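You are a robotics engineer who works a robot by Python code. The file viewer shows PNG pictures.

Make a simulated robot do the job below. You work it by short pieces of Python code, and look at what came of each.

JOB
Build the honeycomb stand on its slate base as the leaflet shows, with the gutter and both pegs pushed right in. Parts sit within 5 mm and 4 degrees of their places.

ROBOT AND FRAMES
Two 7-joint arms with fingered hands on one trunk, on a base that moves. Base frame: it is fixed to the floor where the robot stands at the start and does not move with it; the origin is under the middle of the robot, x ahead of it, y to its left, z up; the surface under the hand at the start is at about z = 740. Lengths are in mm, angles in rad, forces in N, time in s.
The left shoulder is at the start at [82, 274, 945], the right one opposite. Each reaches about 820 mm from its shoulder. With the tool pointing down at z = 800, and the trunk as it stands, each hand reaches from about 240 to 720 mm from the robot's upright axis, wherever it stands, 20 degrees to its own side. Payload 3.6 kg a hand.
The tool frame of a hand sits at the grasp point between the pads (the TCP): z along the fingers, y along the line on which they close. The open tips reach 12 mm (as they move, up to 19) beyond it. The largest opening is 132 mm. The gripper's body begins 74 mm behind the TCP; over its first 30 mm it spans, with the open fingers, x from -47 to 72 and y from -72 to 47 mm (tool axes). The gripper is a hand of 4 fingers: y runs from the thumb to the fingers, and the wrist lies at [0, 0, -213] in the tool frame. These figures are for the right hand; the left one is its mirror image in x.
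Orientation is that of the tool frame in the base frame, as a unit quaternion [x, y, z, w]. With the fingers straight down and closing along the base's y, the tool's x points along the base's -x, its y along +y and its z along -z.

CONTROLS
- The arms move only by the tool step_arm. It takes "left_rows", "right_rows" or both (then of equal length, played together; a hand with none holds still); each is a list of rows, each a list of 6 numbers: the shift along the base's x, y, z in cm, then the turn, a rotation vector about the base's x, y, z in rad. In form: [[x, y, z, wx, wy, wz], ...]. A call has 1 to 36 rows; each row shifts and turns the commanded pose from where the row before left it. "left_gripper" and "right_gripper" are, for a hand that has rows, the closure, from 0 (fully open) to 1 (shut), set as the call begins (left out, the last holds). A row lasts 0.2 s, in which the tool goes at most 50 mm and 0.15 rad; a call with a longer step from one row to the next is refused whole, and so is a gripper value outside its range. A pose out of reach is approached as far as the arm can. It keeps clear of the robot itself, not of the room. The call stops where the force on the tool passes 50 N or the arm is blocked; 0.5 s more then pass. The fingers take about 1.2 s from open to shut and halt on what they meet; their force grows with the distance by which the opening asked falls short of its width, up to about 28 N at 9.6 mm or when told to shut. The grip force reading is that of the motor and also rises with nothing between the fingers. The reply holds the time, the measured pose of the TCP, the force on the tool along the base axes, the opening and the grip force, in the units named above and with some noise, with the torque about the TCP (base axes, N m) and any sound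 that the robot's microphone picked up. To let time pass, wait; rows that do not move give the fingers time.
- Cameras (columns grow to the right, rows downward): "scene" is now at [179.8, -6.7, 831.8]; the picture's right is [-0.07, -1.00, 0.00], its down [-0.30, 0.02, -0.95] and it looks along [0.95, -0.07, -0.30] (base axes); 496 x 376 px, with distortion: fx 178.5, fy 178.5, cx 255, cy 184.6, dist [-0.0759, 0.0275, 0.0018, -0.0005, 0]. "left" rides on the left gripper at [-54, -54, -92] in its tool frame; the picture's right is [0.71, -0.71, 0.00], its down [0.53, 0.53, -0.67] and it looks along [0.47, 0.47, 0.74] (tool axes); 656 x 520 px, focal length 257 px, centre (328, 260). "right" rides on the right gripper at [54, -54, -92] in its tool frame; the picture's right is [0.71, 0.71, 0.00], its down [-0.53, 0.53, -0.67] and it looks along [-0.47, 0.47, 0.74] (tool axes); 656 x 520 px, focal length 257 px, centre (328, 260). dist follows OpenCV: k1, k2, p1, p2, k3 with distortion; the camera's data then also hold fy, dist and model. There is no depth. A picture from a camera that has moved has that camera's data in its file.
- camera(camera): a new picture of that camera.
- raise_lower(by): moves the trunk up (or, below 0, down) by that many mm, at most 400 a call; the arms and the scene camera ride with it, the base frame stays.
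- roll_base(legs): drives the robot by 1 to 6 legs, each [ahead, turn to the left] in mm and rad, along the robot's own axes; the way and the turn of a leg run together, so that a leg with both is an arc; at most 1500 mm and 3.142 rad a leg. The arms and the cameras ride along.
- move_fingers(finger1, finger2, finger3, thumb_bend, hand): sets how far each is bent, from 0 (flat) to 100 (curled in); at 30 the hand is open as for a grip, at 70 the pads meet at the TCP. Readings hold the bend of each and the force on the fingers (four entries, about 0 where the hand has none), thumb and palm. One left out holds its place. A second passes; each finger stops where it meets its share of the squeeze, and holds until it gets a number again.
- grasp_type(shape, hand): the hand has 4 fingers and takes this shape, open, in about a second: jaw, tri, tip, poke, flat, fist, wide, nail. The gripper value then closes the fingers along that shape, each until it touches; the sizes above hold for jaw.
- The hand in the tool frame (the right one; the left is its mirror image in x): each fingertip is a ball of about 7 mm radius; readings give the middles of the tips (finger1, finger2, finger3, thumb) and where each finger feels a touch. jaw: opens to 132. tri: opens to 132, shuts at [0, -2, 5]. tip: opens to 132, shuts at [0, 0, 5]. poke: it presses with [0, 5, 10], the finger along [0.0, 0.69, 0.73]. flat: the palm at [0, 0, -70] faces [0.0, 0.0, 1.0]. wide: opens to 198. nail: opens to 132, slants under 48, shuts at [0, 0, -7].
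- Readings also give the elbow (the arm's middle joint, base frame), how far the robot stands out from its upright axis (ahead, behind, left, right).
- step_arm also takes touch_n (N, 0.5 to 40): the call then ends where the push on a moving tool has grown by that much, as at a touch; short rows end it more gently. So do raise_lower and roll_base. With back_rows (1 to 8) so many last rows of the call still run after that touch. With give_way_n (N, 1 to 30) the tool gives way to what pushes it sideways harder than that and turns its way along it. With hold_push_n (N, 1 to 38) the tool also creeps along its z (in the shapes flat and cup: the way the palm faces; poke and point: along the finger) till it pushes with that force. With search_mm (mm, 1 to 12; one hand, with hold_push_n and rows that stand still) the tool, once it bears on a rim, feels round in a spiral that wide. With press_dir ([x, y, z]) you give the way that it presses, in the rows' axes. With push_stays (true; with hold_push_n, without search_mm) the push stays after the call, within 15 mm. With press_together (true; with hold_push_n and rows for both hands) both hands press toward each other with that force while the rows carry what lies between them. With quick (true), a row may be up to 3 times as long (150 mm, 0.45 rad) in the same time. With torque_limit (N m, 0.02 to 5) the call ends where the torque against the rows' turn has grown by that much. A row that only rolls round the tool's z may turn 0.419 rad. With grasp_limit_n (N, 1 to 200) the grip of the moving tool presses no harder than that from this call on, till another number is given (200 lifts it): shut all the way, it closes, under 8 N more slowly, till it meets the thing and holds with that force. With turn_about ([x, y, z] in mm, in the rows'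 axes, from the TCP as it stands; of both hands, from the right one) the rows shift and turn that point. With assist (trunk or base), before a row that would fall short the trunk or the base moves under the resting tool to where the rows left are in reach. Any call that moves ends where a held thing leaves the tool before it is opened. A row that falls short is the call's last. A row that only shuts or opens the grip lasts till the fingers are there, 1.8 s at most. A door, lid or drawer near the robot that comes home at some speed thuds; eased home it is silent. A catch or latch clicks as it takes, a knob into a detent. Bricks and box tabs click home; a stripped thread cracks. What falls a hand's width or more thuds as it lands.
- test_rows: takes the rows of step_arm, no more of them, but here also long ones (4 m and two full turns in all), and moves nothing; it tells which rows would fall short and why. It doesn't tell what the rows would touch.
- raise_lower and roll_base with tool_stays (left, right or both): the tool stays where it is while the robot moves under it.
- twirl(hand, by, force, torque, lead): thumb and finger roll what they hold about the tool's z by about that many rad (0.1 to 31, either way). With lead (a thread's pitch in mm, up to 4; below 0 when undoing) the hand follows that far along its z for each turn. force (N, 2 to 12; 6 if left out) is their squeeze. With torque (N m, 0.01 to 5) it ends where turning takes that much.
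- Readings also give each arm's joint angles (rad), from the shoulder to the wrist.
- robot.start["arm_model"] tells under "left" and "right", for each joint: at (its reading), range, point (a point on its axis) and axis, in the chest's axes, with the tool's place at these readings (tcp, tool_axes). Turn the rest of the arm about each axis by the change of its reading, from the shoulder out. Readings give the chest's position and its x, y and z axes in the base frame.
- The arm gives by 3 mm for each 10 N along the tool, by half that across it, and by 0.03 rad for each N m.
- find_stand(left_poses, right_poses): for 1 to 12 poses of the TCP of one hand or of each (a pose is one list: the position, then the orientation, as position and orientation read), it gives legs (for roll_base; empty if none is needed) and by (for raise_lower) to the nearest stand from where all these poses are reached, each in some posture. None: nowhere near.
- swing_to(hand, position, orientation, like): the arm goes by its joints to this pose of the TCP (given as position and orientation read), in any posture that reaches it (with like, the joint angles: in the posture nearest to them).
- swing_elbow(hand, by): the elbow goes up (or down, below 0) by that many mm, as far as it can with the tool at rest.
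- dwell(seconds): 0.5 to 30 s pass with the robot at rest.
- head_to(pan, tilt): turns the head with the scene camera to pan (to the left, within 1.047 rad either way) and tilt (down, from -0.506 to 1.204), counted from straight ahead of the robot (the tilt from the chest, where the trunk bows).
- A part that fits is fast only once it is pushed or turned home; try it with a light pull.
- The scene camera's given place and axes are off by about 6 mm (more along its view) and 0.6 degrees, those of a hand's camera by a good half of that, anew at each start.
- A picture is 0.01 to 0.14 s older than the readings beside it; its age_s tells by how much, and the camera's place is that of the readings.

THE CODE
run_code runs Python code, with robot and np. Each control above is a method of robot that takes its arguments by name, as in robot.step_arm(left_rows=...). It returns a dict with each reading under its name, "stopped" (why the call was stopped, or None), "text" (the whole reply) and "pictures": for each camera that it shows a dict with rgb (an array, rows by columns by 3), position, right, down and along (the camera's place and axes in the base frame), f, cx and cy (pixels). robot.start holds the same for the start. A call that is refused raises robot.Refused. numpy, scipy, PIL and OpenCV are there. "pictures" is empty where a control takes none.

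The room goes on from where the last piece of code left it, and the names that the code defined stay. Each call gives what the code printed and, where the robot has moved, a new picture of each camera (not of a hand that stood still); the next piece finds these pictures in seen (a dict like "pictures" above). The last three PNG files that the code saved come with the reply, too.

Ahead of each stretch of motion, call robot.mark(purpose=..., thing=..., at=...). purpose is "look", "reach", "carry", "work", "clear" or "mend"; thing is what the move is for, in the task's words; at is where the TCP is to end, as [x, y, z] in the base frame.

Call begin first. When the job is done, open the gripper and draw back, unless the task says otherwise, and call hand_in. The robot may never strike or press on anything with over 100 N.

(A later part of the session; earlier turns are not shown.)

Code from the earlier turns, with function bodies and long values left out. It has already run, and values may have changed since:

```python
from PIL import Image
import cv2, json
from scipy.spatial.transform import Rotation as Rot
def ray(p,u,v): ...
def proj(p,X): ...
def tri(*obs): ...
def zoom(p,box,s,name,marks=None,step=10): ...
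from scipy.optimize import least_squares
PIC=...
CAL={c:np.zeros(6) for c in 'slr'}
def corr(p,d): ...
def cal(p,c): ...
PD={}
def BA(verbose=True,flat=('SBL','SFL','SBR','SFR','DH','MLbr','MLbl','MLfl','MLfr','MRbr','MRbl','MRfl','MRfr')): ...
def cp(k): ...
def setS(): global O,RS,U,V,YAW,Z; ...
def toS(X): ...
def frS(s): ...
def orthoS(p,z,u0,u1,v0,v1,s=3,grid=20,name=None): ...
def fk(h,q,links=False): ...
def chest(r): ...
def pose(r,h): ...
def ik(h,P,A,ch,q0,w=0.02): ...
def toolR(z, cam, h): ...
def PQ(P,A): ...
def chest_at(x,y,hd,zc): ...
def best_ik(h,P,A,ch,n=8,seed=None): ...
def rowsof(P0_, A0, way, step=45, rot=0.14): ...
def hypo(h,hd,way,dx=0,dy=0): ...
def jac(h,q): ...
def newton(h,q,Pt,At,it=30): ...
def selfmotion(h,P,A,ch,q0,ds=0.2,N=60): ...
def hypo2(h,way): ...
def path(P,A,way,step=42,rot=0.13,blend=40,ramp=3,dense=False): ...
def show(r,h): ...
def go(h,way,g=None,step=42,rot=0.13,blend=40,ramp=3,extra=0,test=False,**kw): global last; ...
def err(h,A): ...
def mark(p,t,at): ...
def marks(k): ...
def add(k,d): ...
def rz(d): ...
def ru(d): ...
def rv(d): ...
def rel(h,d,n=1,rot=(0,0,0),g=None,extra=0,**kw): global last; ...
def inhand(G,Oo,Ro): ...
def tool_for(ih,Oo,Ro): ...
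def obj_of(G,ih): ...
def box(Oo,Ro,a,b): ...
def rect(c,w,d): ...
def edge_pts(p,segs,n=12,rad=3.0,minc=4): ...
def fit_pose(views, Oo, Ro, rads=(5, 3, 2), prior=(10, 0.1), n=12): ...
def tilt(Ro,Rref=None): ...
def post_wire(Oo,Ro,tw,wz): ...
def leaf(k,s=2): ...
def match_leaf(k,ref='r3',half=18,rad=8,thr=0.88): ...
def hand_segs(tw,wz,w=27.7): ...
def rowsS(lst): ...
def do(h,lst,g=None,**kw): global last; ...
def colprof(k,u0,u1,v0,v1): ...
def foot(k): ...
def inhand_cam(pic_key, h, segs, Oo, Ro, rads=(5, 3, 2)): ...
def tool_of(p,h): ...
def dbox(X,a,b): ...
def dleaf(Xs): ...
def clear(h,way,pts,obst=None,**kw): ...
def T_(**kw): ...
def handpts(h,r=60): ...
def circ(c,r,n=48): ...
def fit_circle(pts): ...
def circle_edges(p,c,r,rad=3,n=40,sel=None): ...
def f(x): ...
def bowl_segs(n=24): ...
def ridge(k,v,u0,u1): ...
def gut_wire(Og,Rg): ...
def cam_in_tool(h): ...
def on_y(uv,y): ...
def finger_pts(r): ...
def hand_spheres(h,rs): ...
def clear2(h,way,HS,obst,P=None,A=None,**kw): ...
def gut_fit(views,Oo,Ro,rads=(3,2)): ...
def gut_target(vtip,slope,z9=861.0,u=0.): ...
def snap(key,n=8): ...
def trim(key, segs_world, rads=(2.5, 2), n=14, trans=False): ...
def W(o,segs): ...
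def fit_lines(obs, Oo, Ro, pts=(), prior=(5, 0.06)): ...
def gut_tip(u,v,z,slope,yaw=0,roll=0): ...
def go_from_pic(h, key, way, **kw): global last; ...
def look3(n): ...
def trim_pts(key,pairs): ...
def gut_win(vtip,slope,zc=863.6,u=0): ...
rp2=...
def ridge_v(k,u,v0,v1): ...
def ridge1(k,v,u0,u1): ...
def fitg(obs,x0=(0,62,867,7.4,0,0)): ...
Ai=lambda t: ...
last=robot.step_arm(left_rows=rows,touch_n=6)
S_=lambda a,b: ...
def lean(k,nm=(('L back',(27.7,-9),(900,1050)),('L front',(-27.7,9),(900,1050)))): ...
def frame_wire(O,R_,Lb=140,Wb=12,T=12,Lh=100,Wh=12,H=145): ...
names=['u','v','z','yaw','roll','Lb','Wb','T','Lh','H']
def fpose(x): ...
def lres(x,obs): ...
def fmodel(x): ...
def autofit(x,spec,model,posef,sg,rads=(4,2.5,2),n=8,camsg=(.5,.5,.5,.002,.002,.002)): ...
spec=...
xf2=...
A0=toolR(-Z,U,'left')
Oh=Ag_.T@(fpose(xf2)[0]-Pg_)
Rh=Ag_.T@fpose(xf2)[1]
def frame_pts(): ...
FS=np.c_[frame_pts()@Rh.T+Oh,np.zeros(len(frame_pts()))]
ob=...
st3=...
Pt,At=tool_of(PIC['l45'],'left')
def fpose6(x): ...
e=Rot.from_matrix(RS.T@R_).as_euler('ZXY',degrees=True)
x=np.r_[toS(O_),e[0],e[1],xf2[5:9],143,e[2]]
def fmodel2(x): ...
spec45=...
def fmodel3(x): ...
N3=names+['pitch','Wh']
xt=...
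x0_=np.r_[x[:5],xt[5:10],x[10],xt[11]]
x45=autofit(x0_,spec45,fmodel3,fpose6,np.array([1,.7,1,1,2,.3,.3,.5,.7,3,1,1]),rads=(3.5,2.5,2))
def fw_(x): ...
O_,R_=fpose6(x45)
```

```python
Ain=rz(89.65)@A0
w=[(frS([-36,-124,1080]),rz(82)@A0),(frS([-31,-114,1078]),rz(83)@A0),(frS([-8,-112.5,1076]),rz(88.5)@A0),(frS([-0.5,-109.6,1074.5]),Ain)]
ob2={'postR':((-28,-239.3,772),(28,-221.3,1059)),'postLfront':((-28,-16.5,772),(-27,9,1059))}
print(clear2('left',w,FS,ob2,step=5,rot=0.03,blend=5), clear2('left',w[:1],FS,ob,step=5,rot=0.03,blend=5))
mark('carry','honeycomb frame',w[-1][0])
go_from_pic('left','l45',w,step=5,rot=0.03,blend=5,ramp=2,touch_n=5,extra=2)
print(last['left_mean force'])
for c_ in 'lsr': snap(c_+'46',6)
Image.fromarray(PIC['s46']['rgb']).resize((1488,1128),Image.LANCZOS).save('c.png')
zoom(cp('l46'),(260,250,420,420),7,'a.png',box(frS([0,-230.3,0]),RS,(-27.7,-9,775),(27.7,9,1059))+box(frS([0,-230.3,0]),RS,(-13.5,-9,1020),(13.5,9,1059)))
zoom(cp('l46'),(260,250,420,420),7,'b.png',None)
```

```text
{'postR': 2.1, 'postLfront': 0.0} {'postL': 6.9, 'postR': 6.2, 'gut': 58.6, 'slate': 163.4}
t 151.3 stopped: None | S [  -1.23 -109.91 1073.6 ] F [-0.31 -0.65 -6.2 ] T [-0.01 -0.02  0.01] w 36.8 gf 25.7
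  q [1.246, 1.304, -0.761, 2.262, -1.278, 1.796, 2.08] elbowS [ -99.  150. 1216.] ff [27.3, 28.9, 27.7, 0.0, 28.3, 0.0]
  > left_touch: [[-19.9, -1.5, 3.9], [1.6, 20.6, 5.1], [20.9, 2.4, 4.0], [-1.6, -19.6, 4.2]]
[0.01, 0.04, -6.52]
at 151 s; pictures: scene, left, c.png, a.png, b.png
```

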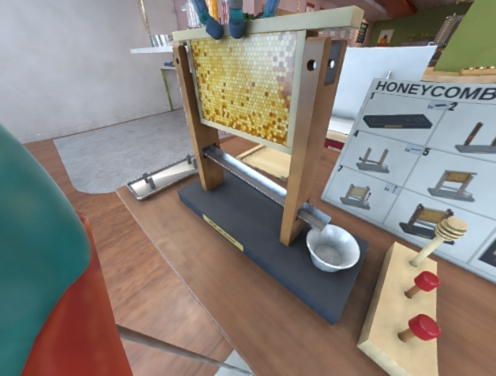

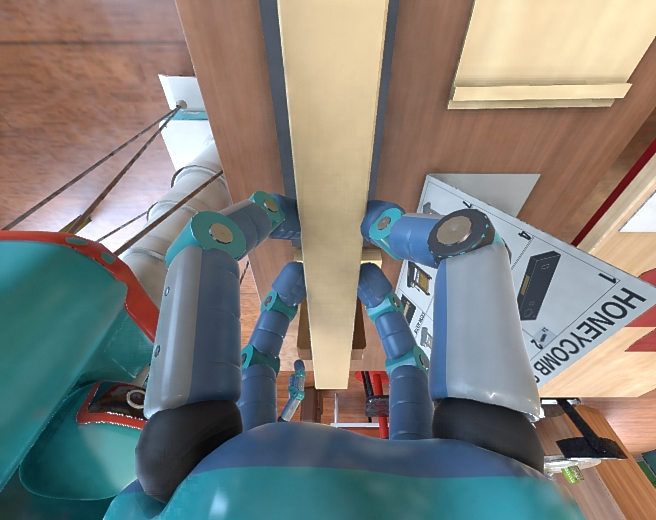

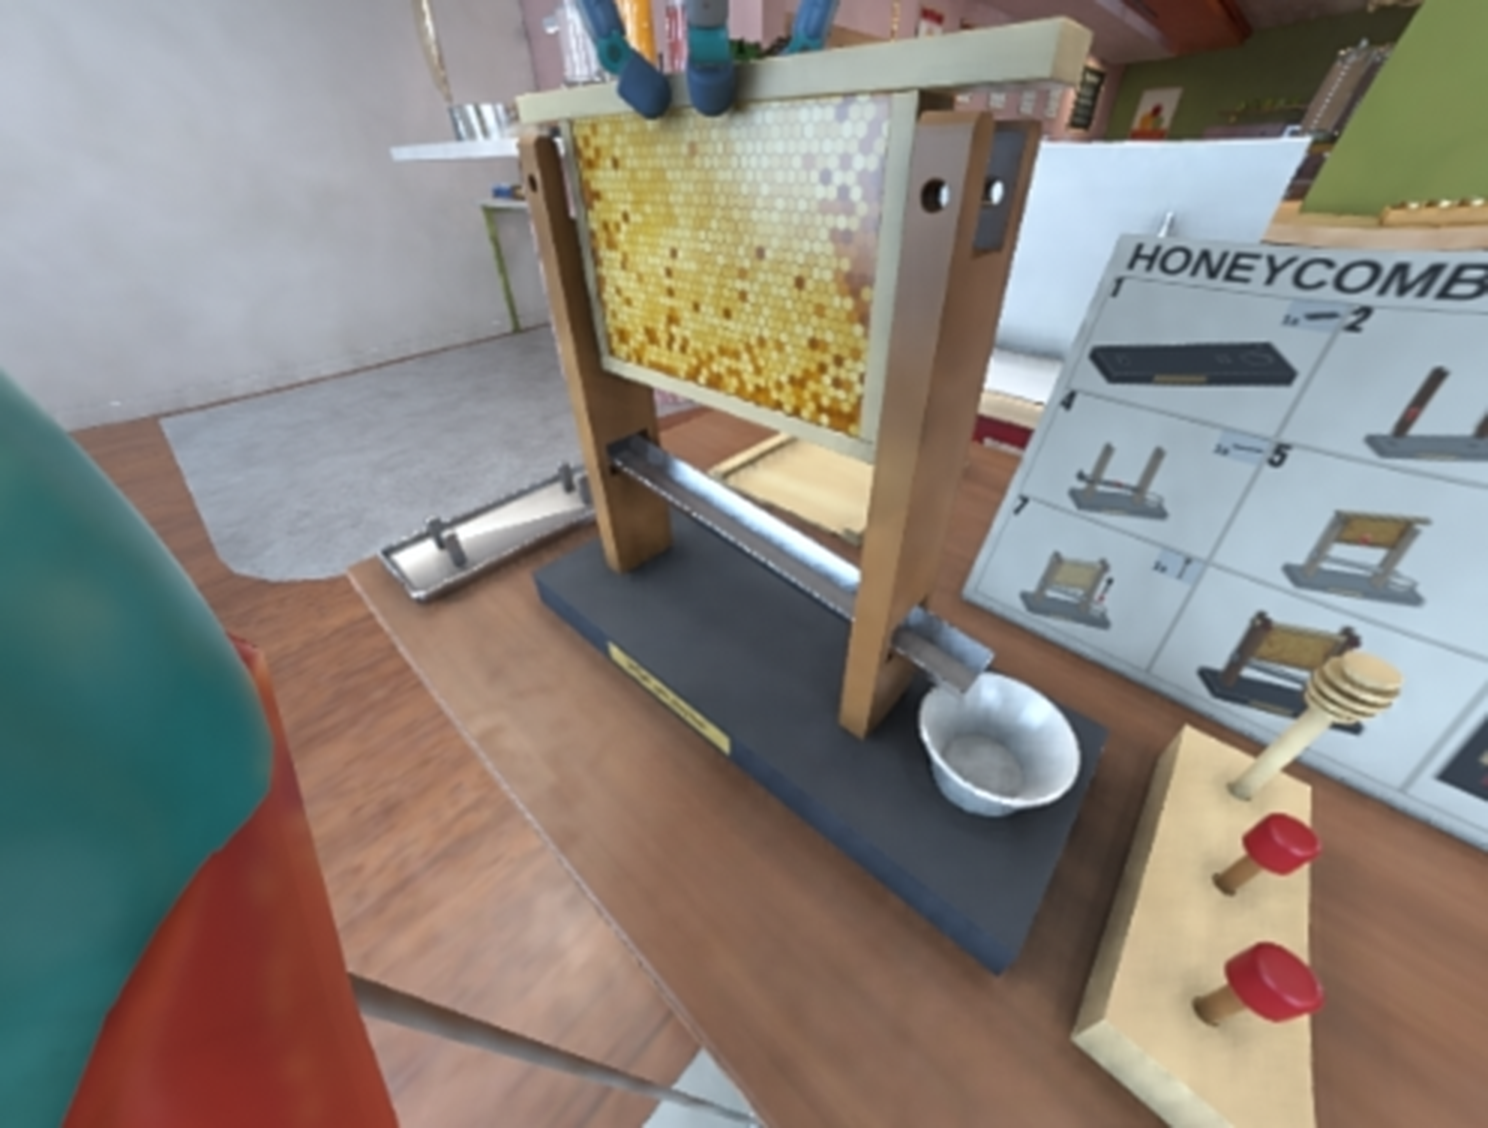

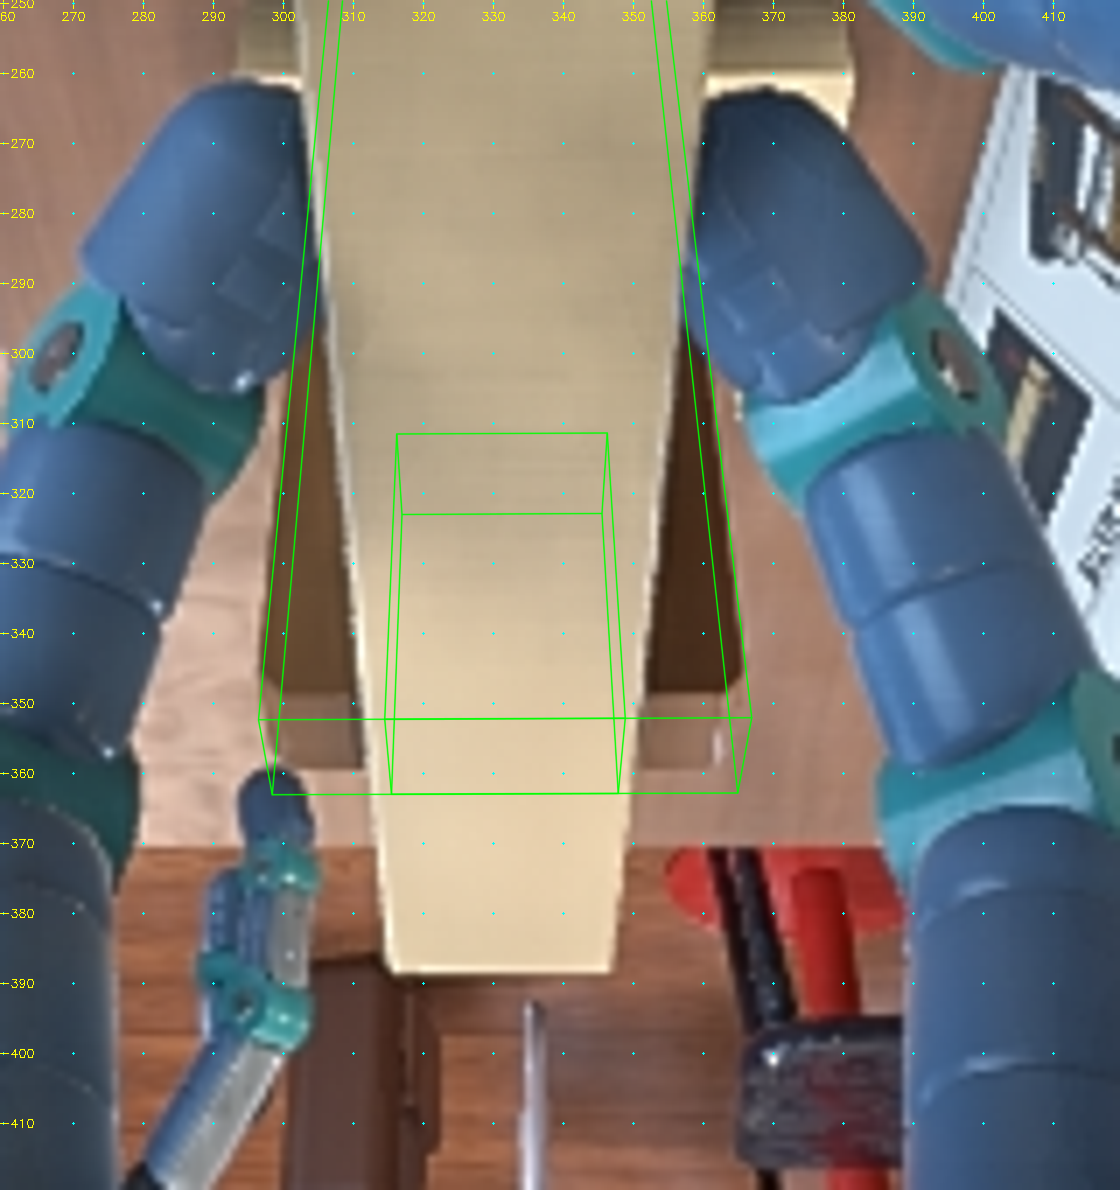

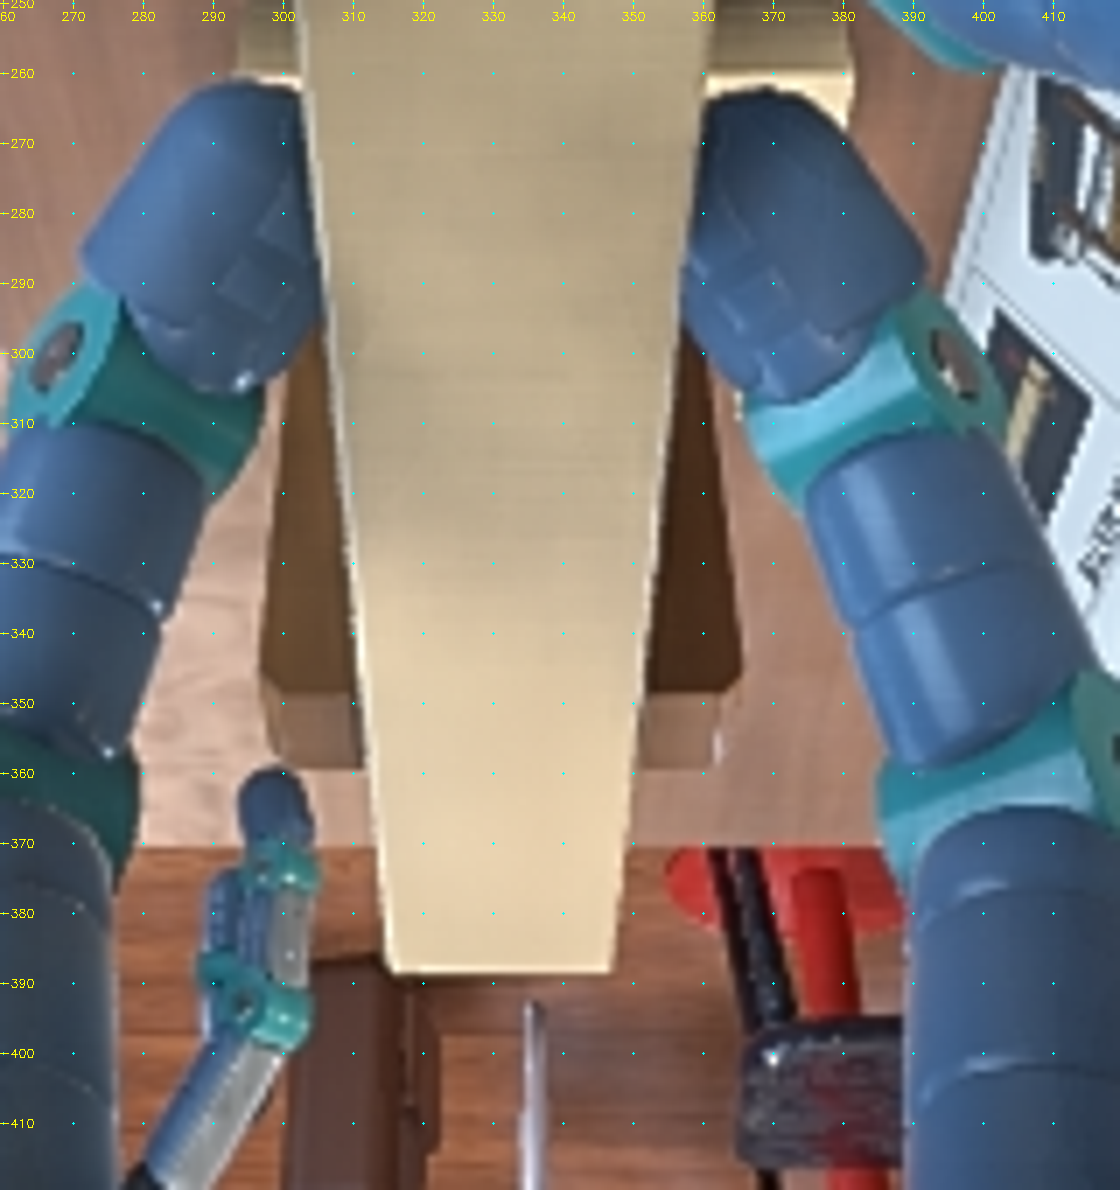

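```python
st4=[S_((-27.7,-221.3,774.8),(-27.7,-239.3,774.8)),S_((-75,40,772.25),(-75,-340,772.25)),S_((-27.7,-9,774.8),(27.7,-9,774.8)),S_((-70,-350.5,772.25),(70,-350.5,772.25))]
def align(k,kref,mask):
    # pose of picture k from static scene texture relative to kref (far features: rotation; near: known planes)
    a=cv2.cvtColor(PIC[kref]['rgb'],cv2.COLOR_RGB2GRAY); b=cv2.cvtColor(PIC[k]['rgb'],cv2.COLOR_RGB2GRAY)
    pr=cp(kref); X=[];Q=[]
    pts=np.array([m[0] for m in mask],np.float32).reshape(-1,1,2)
    b=np.clip(b.astype(float)*a.mean()/b.mean(),0,255).astype(np.uint8)
    q,st,_=cv2.calcOpticalFlowPyrLK(a,b,pts,None,winSize=(13,13),maxLevel=1)
    for m,q_,s_ in zip(mask,q[:,0],st[:,0]):
        if not s_: continue
        d=ray(pr,*m[0]); o=np.array(pr['position'])
        X.append(o+d*(m[1] if m[2]=='d' else (m[1]-o[2])/d[2])); Q.append(q_)
    X=np.array(X);Q=np.array(Q)
    f=lambda d: np.r_[((proj(corr(PIC[k],CAL[k[0]]+d),X)-Q)/0.15).ravel(),(d-PD[kref])/np.r_[1,1,1,.004,.004,.004]]
    s=least_squares(f,PD[kref].copy(),loss='cauchy',x_scale=[1,1,1,.003,.003,.003]); PD[k]=s.x
    print(k,'align',np.round(s.x[:3],2),np.round(np.degrees(s.x[3:]),2),'rms',round(float(np.median(np.abs(s.fun[:-6])))*0.15,2))
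mask=[((131,50),2500,'d'),((55,141),4000,'d'),((128,186),750,'z'),((140,199),750,'z'),((179,192),772,'z'),((204,215),765,'z'),((242,249),760,'z'),((333,322),741,'z'),((368,245),772,'z'),((394,243),776,'z'),((358,345),741,'z'),((435,262),776,'z'),((403,337),776,'z'),((411,263),776,'z'),((408,293),776,'z'),((435,48),1500,'d'),((362,25),4000,'d'),((390,88),470,'d'),((365,168),470,'d'),((440,172),450,'d'),((380,122),470,'d'),((321,199),741,'z')]
for k in ('s41','s42','s45','s46'): align(k,'s39',mask)
for k in ('s39','s41','s42','s45','s46'):
    lean(k,(('R back',(27.7,-239.3),(870,1050)),('R front',(-27.7,-221.3),(780,930)),('L frontout',(-27.7,9),(900,1050)),('L back',(27.7,-9),(890,925))))
```

```text
s41 align [-0.97 -0.54 -0.16] [ 0.14  0.02 -0.02] rms 0.08
s42 align [-0.81 -0.04 -0.12] [ 0.19  0.01 -0.04] rms 0.07
s45 align [-0.79 -0.23 -0.05] [ 0.16  0.   -0.05] rms 0.1
s46 align [-0.78 -0.56 -0.24] [ 0.12 -0.02 -0.05] rms 0.09
s39 R back [(884, 2.0), (914, 1.0), (975, 0.1), (1005, 0.1), (1036, -0.1)]
s39 R front [(792, 0.0), (817, 0.3), (842, 0.3), (868, -0.2), (892, 1.2), (918, -0.2)]
s39 L frontout [(911, 1.4), (1038, -4.4)]
s39 L back [(892, 0.9), (899, 0.4), (904, 1.0), (910, 1.0), (916, 0.6), (922, 1.6)]
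s41 R back [(884, 0.0), (914, 1.7), (945, -5.3), (975, 0.3), (1005, 0.3), (1036, 0.1)]
s41 R front [(792, 0.1), (817, 0.3), (842, 0.5), (868, 0.0), (893, 0.2), (918, -0.2)]
s41 L frontout [(914, -4.4), (937, 0.6), (964, -5.5), (985, 11.8), (1014, -8.6)]
s41 L back [(894, -3.3), (900, -3.9), (906, -4.1), (912, -4.5), (918, -4.1), (924, -4.8)]
s42 R back [(884, 0.0), (914, 2.1), (945, -5.6), (975, 0.2), (1005, 0.1), (1036, 0.0)]
s42 R front [(792, -0.1), (817, 0.3), (842, 0.4), (868, -0.1), (893, 0.6), (918, -0.4)]
s42 L frontout [(938, -3.3), (962, 3.0), (987, 4.8), (1011, 11.5), (1039, -12.1)]
s42 L back [(894, -2.7), (900, -2.9), (905, -2.4), (911, -2.7), (917, -3.5), (923, -2.2)]
s45 R back [(884, 0.1), (915, -0.4), (975, 0.2), (1005, 0.1), (1036, 0.1)]
s45 R front [(792, 0.1), (817, 0.4), (842, 0.2), (868, -0.2), (893, -0.3), (918, 0.3)]
s45 L frontout [(917, -13.4), (942, -15.4), (962, 0.3), (986, 5.4), (1038, -0.8)]
s45 L back [(896, 7.7), (904, 2.7), (906, 12.5), (912, 14.6), (921, 2.8)]
s46 R back [(914, 2.3), (945, -5.5), (975, 0.3), (1005, 0.2), (1036, 0.1)]
s46 R front [(792, 0.0), (817, 0.4), (842, 0.4), (868, -0.1), (892, 1.0), (918, -0.4)]
s46 L frontout [(1013, -0.7), (1039, -11.9)]
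s46 L back [(893, 0.7), (898, 0.6), (904, 1.3), (910, 0.8), (915, 4.2)]
at 151 s; pictures: none, as the robot has not moved
```

```python
st_l=[S_((-75,-50,772.25),(-75,-200,772.25)),S_((75,-50,772.25),(75,-200,772.25)),S_((-27.7,-221.3,1010),(-27.7,-221.3,1050)),S_((27.7,-221.3,1010),(27.7,-221.3,1050))]
trim('l46',st_l,rads=(3,2))
Pt,At=tool_of(PIC['l46'],'left'); print(toS(Pt),tilt(At,Ain))
O_,R_=Pt+At@np.array([1.1,0.1,-2.4]),At@Rh
e=Rot.from_matrix(RS.T@R_).as_euler('ZXY',degrees=True)
x0_=np.r_[toS(O_),e[0],e[1],139.8,12.9,11.4,101.2,142,e[2],12.9]; print(np.round(x0_,2))
spec46={'s46':[('far2',0.15,0.95),('bot2',0.1,0.98),('bl',0.02,0.12),('bl',0.2,0.35),('bl',0.65,0.8),('tl',0.02,0.35),('tl',0.7,0.98),('fev',0,1),('nev',0,1),('ne',0,1)],
        'l46':[('tl',0.02,0.75),('tr',0.02,0.75),('ne',0,1)]}
x46=autofit(x0_,spec46,fmodel3,fpose6,np.array([2,2,2,1,1,.2,.2,.3,.3,.7,1,.2]),rads=(3,2.5,2),camsg=(.3,.3,.3,.001,.001,.001)); print(dict(zip(N3,np.round(x46,2).tolist())))
O_,R_=fpose6(x46); print('bar underside at posts',toS(O_+R_@[115.15,0,-11.4]),toS(O_+R_@[-115.15,0,-11.4]))
forks=sum([box(frS([0,v_,0]),RS,(-27.7,-9,1000),(27.7,9,1059))+box(frS([0,v_,0]),RS,(-14,-9,1022.5),(14,9,1059)) for v_ in (0,-230.3)],[])
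zoom(cp('s46'),(160,0,380,170),6,'c.png',fw_(x46)+forks)
zoom(cp('s46'),(160,20,220,90),16,'b.png',None)
```

```text
l46 trim [ 0.36  2.07 -0.08] [-0.02  0.01  0.  ] {0: 0.04, 1: 0.0, 2: -0.03, 3: 0.01}
[  -0.28 -109.45 1073.58] [ 0.02  0.02 -0.07]
[   0.42 -110.31 1075.98   89.8    -0.82  139.8    12.9    11.4   101.2   142.      0.09   12.9 ]
s46 {'bl': (-0.1, 24), 'bot2': (-0.0, 8), 'far2': (-0.1, 8), 'fev': (0.1, 8), 'ne': (-0.2, 8), 'nev': (-0.0, 7), 'tl': (0.1, 16)} [-0.1  0.2  0.2] [-0.04 -0.02 -0.  ]
l46 {'ne': (-0.1, 8), 'tl': (-0.0, 8), 'tr': (-0.0, 8)} [ 0.   0.3 -0.1] [-0.04  0.    0.  ]
{'u': 0.03, 'v': -111.08, 'z': 1077.87, 'yaw': 89.87, 'roll': -0.55, 'Lb': 139.79, 'Wb': 12.78, 'T': 11.41, 'Lh': 101.29, 'H': 141.68, 'pitch': -0.09, 'Wh': 12.95}
bar underside at posts [   0.4     4.09 1066.65] [  -0.11 -226.21 1066.3 ]
at 151 s; pictures: c.png, b.png
```

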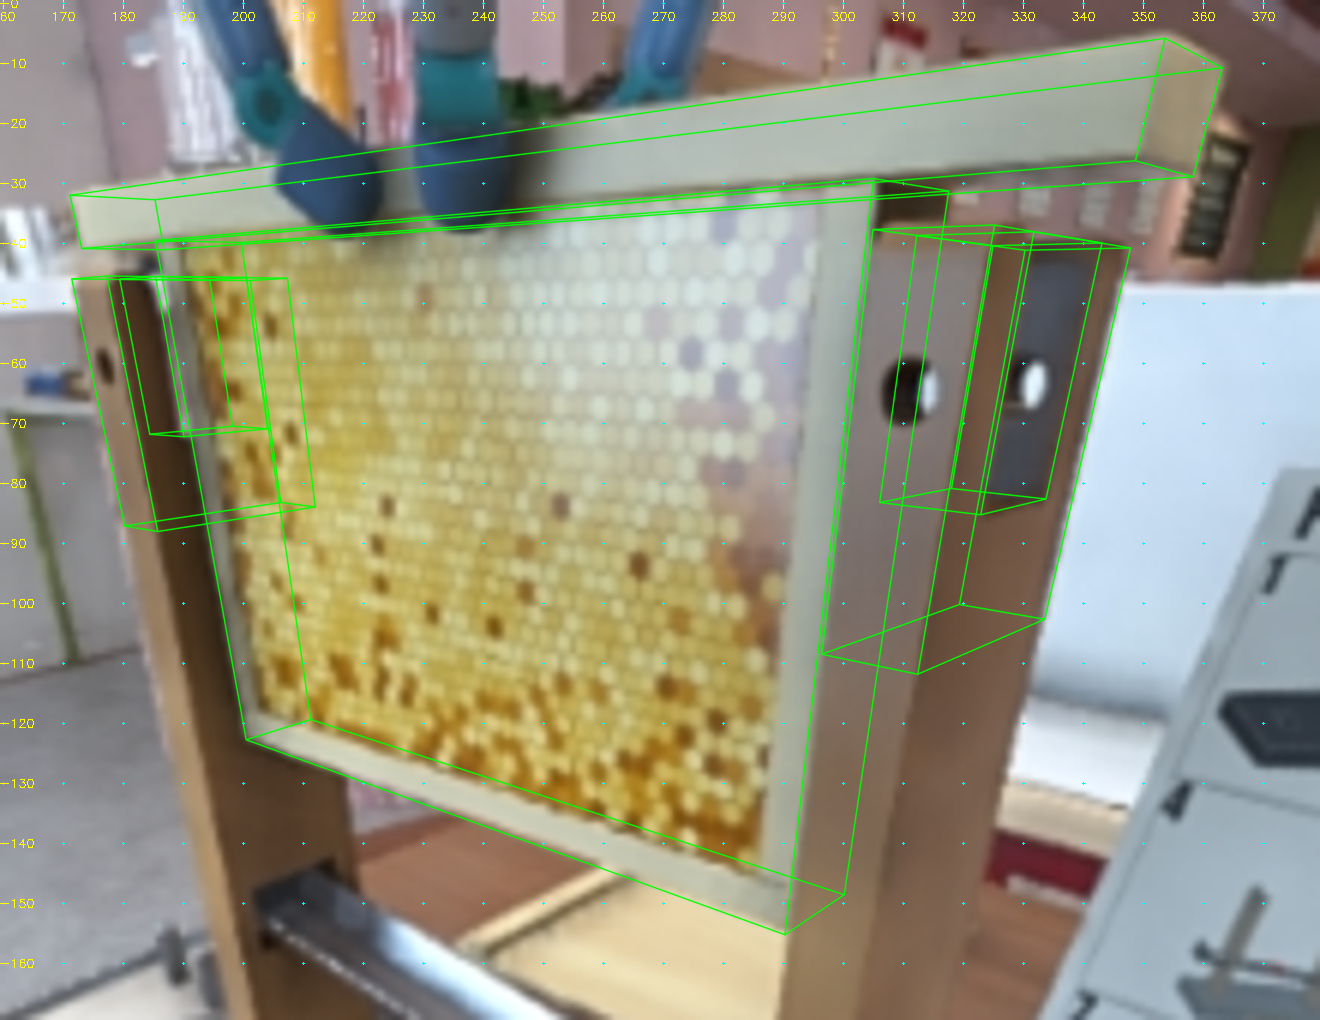

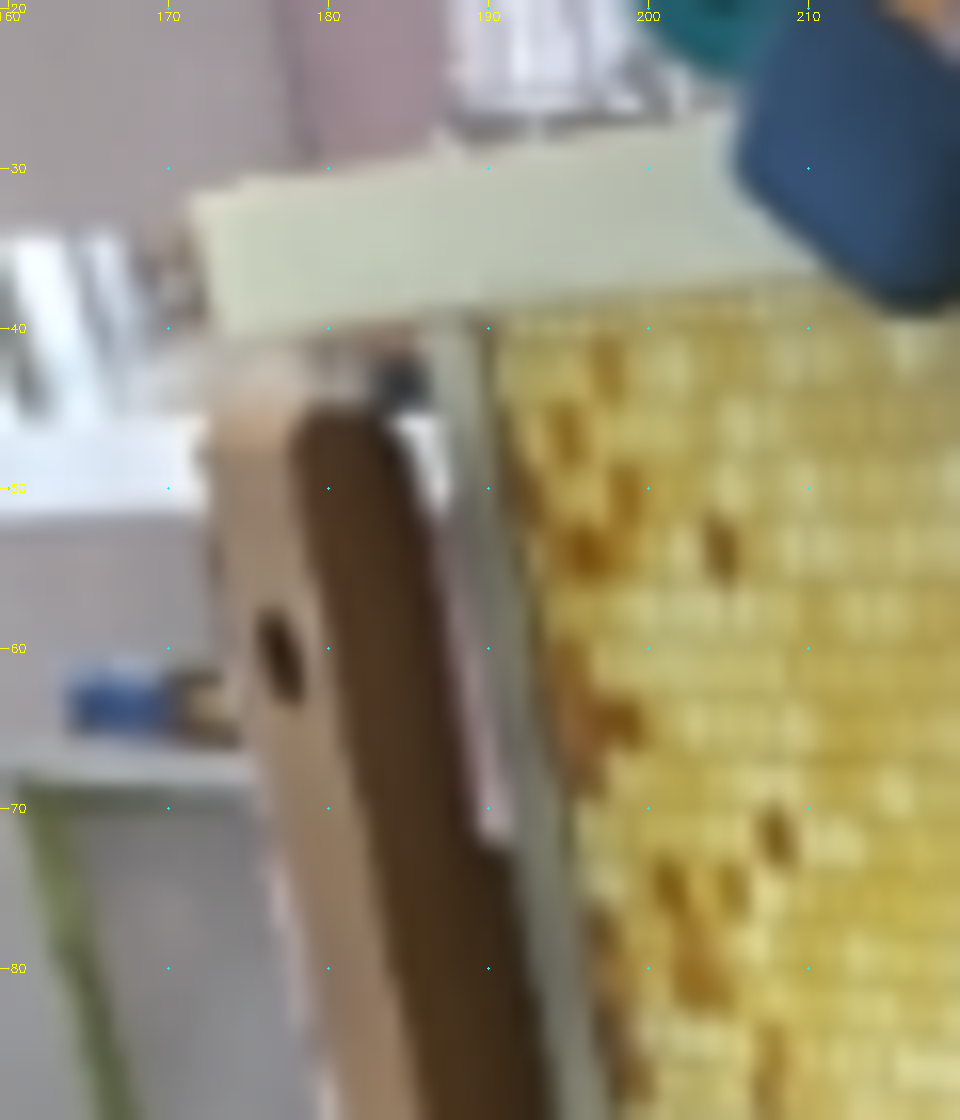

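```python
mark('carry','honeycomb frame',frS([-0.4,-113.6,1029]))
do('left',[([-0.1,-2.05,-2.5],2),([0,0,-4],2),([0,0,-5],5),([0,0,-2],7)],touch_n=5)
last=robot.dwell(seconds=0.5); print(np.array(last['left_mean force'])@RS)
for c_ in 'lsr': snap(c_+'47',6)
align('s47','s39',mask)
zoom(cp('s47'),(160,0,380,170),6,'c.png',None)
zoom(cp('l47'),(260,250,420,420),7,'a.png',None)
```

```text
t 155.0 stopped: None | S [  -0.86 -111.67 1060.2 ] F [ 0.42 -0.75 -6.3 ] T [-0.    0.01  0.  ] w 36.6 gf 25.8
  q [1.218, 1.297, -0.777, 2.279, -1.314, 1.775, 2.087] elbowS [-103.  155. 1208.] ff [27.6, 28.7, 28.1, 0.1, 28.4, 0.0]
  > left_touch: [[-21.3, -1.3, 3.3], [1.8, 20.8, 5.4], [20.7, 1.1, 4.6], [-1.7, -19.9, 3.9]]
[-0.02  0.21 -6.48]
s47 align [-0.95 -0.11 -0.19] [ 0.18  0.02 -0.06] rms 0.11
at 156 s; pictures: scene, left, c.png, a.png
```

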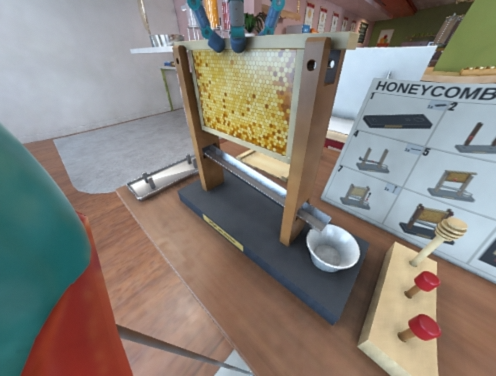

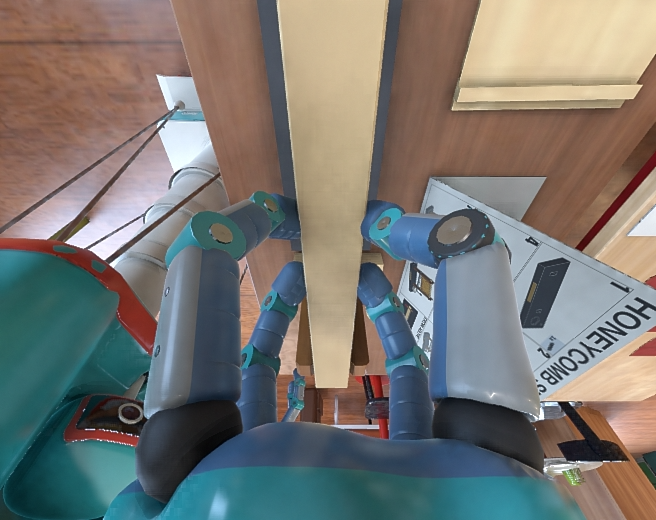

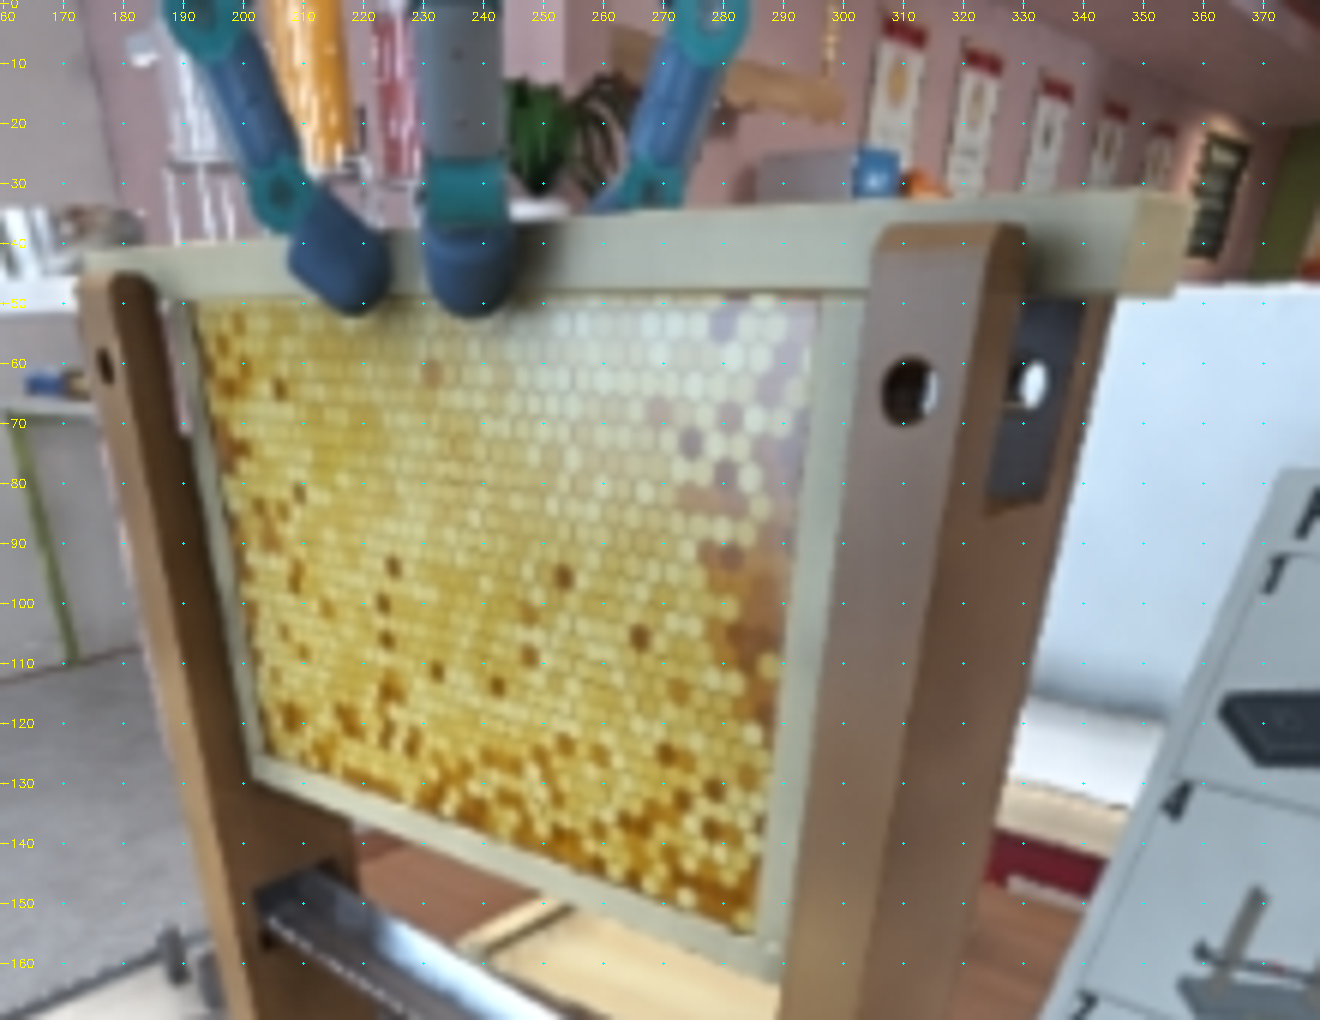

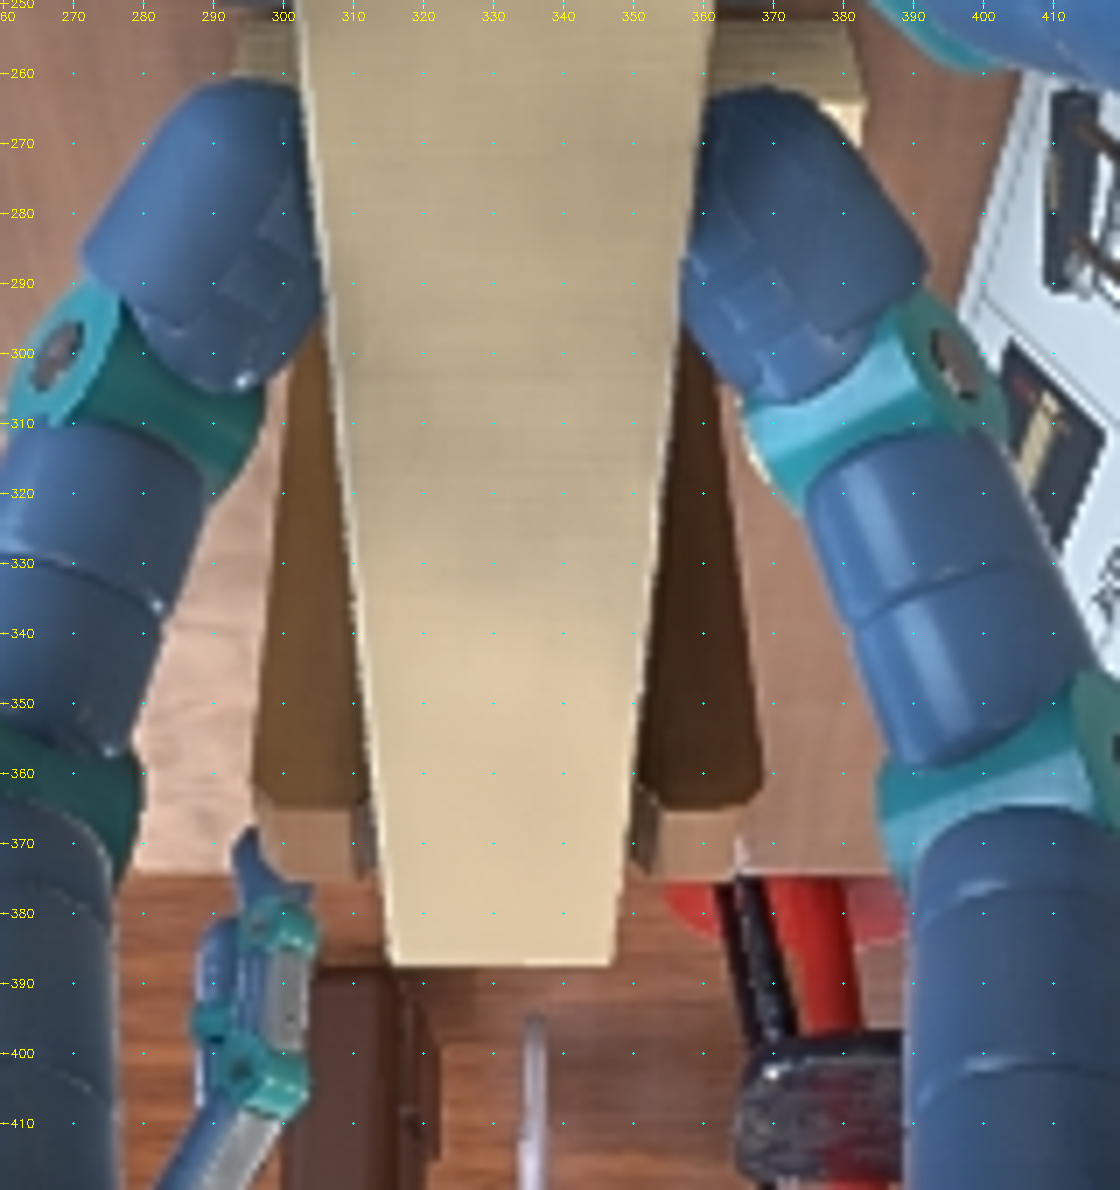

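```python
do('left',[([0,-1.9,-10],2),([0,0,-15],3),([0,0,-11],7)],touch_n=5)
last=robot.dwell(seconds=0.5); print(np.array(last['left_mean force'])@RS, np.array(last['left_wrist_torque'])@RS)
for c_ in 'lsr': snap(c_+'48',6)
align('s48','s39',mask)
zoom(cp('s48'),(160,0,380,190),6,'c.png',None)
zoom(cp('l48'),(260,250,420,420),7,'a.png',None)
```

```text
t 158.3 stopped: stopped in row 11 (left hand): the force on the tool changed by as much as was asked; the commanded pose now lies on the row's line, as far along as the tool got | S [   0.58 -113.17 1029.6 ] F [-0.43 -0.47 -2.4 ] T [-0.03  0.08  0.04] w 36.6 gf 25.5
  q [1.154, 1.283, -0.812, 2.307, -1.398, 1.728, 2.091] elbowS [-101.  155. 1192.] ff [27.9, 29.4, 28.7, 0.0, 29.0, 0.0]
  > left_touch: [[-20.6, -1.9, 3.8], [2.0, 20.8, 4.8], [21.1, 1.6, 3.4], [-2.2, -19.9, 3.7]]
[ 0.14 -0.07 -3.23] [-0.06  0.03  0.02]
s48 align [-0.98 -0.17 -0.22] [ 0.18  0.01 -0.06] rms 0.08
at 159 s; pictures: scene, left, c.png, a.png
```

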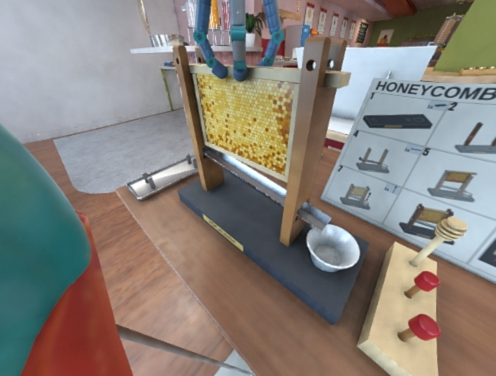

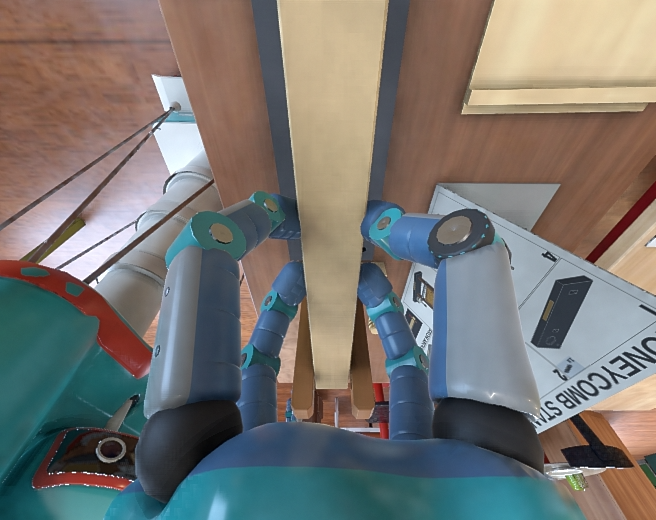

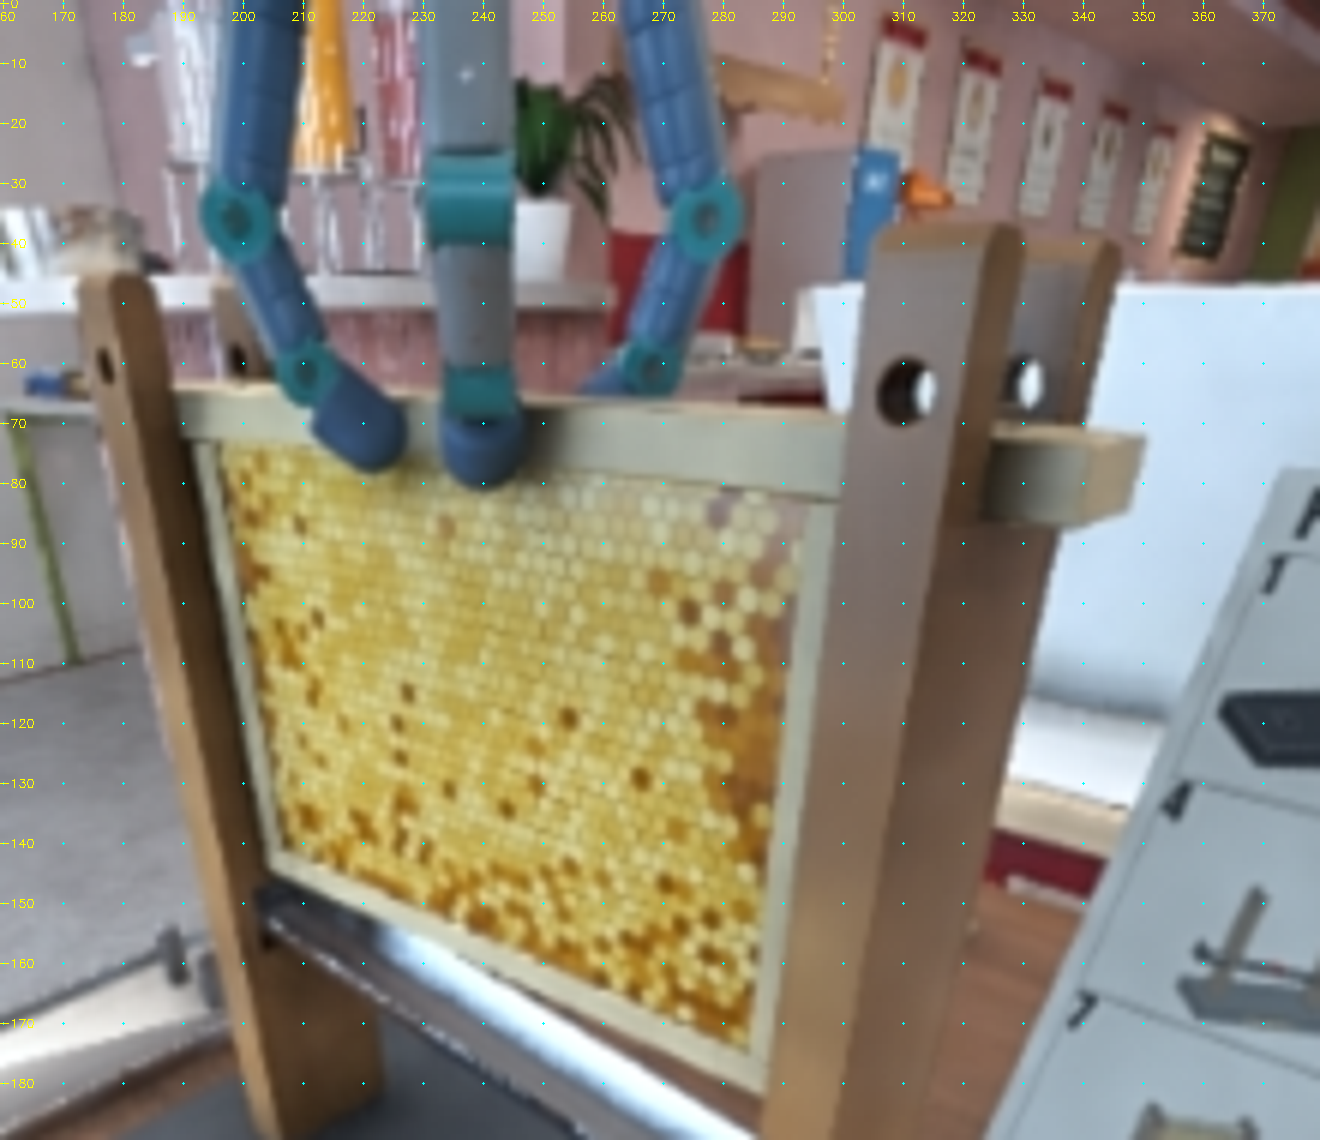

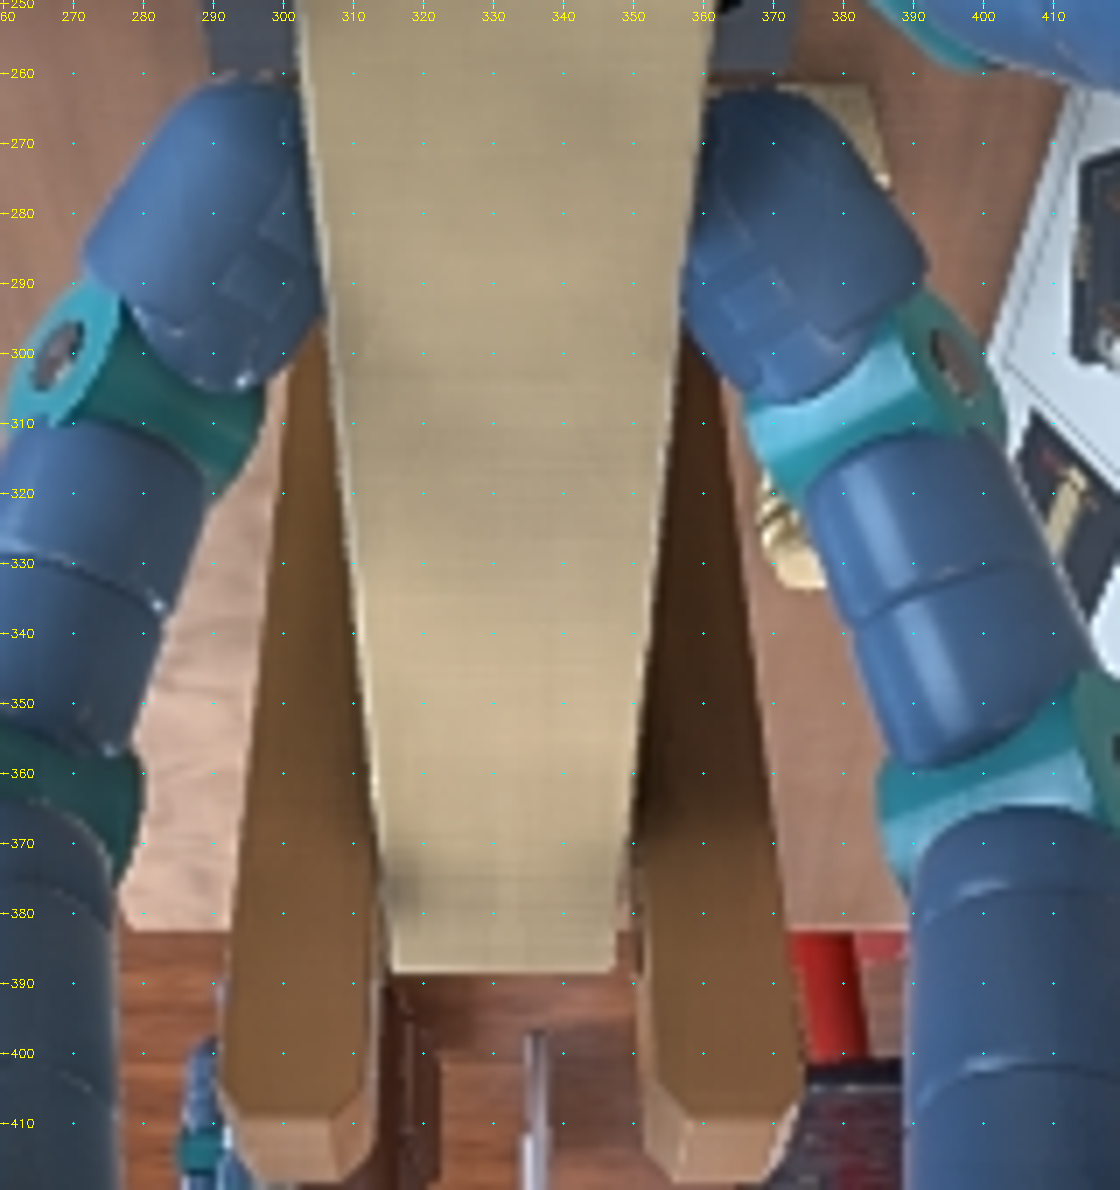

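```python
x0_=x46.copy(); x0_[1]=-115; x0_[2]=1033.8
spec48={'s48':[('far2',0.1,0.95),('bot2',0.05,0.98),('tl',0.0,0.04),('tl',0.17,0.35),('tl',0.65,0.82),('bl',0.0,0.04),('bl',0.17,0.35),('bl',0.65,0.82),('nev',0,1),('ne',0,1)]}
x48=autofit(x0_,spec48,fmodel3,fpose6,np.array([.7,3,3,.2,1,.2,.2,.3,.3,.5,.5,.2]),rads=(2.5,2),camsg=(.3,.3,.3,.001,.001,.001)); print(dict(zip(N3,np.round(x48,2).tolist())))
lean('s48',(('R back',(27.7,-239.3),(960,1010)),('R front',(-27.7,-221.3),(780,860)),('L frontin',(-27.7,-9),(900,1050))))
lean('s39',(('L frontin',(-27.7,-9),(900,1050)),))
def onu(k,uv,u_):
    p=cp(k); os_=toS(p['position']); ds=ray(p,*uv)@RS; return os_+ds*(u_-os_[0])/ds[0]
zoom(cp('s48'),(295,45,345,85),24,'a.png',None,step=5)
zoom(cp('s48'),(380,200,480,350),8,'b.png',None)
snap('r48',8); PD['r48']=PD['r39']
zoom(cp('r48'),(210,160,310,240),12,'c.png',None)
```

```text
s48 {'bl': (0.1, 24), 'bot2': (-0.1, 7), 'far2': (0.1, 8), 'ne': (0.8, 8), 'nev': (-0.3, 6), 'tl': (-0.2, 20)} [-0.  0.  0.] [-0. -0. -0.]
{'u': 0.02, 'v': -115.62, 'z': 1035.15, 'yaw': 89.83, 'roll': 1.21, 'Lb': 139.78, 'Wb': 12.79, 'T': 12.87, 'Lh': 101.28, 'H': 141.67, 'pitch': -0.13, 'Wh': 12.94}
s48 R back [(964, 0.6), (972, 0.6), (981, 0.6), (989, 0.4), (998, 0.6), (1006, 0.7)]
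s48 R front [(786, 0.1), (800, 0.4), (813, 0.7), (826, 0.6), (840, 0.4), (853, 0.3)]
s48 L frontin [(912, 0.7), (937, 0.8), (962, 0.6), (988, 0.2), (1013, 1.0), (1037, 6.6)]
s39 L frontin [(912, 1.0), (937, 1.0), (962, 0.4), (988, 0.4), (1013, 0.9)]
at 159 s; pictures: a.png, b.png, c.png
```

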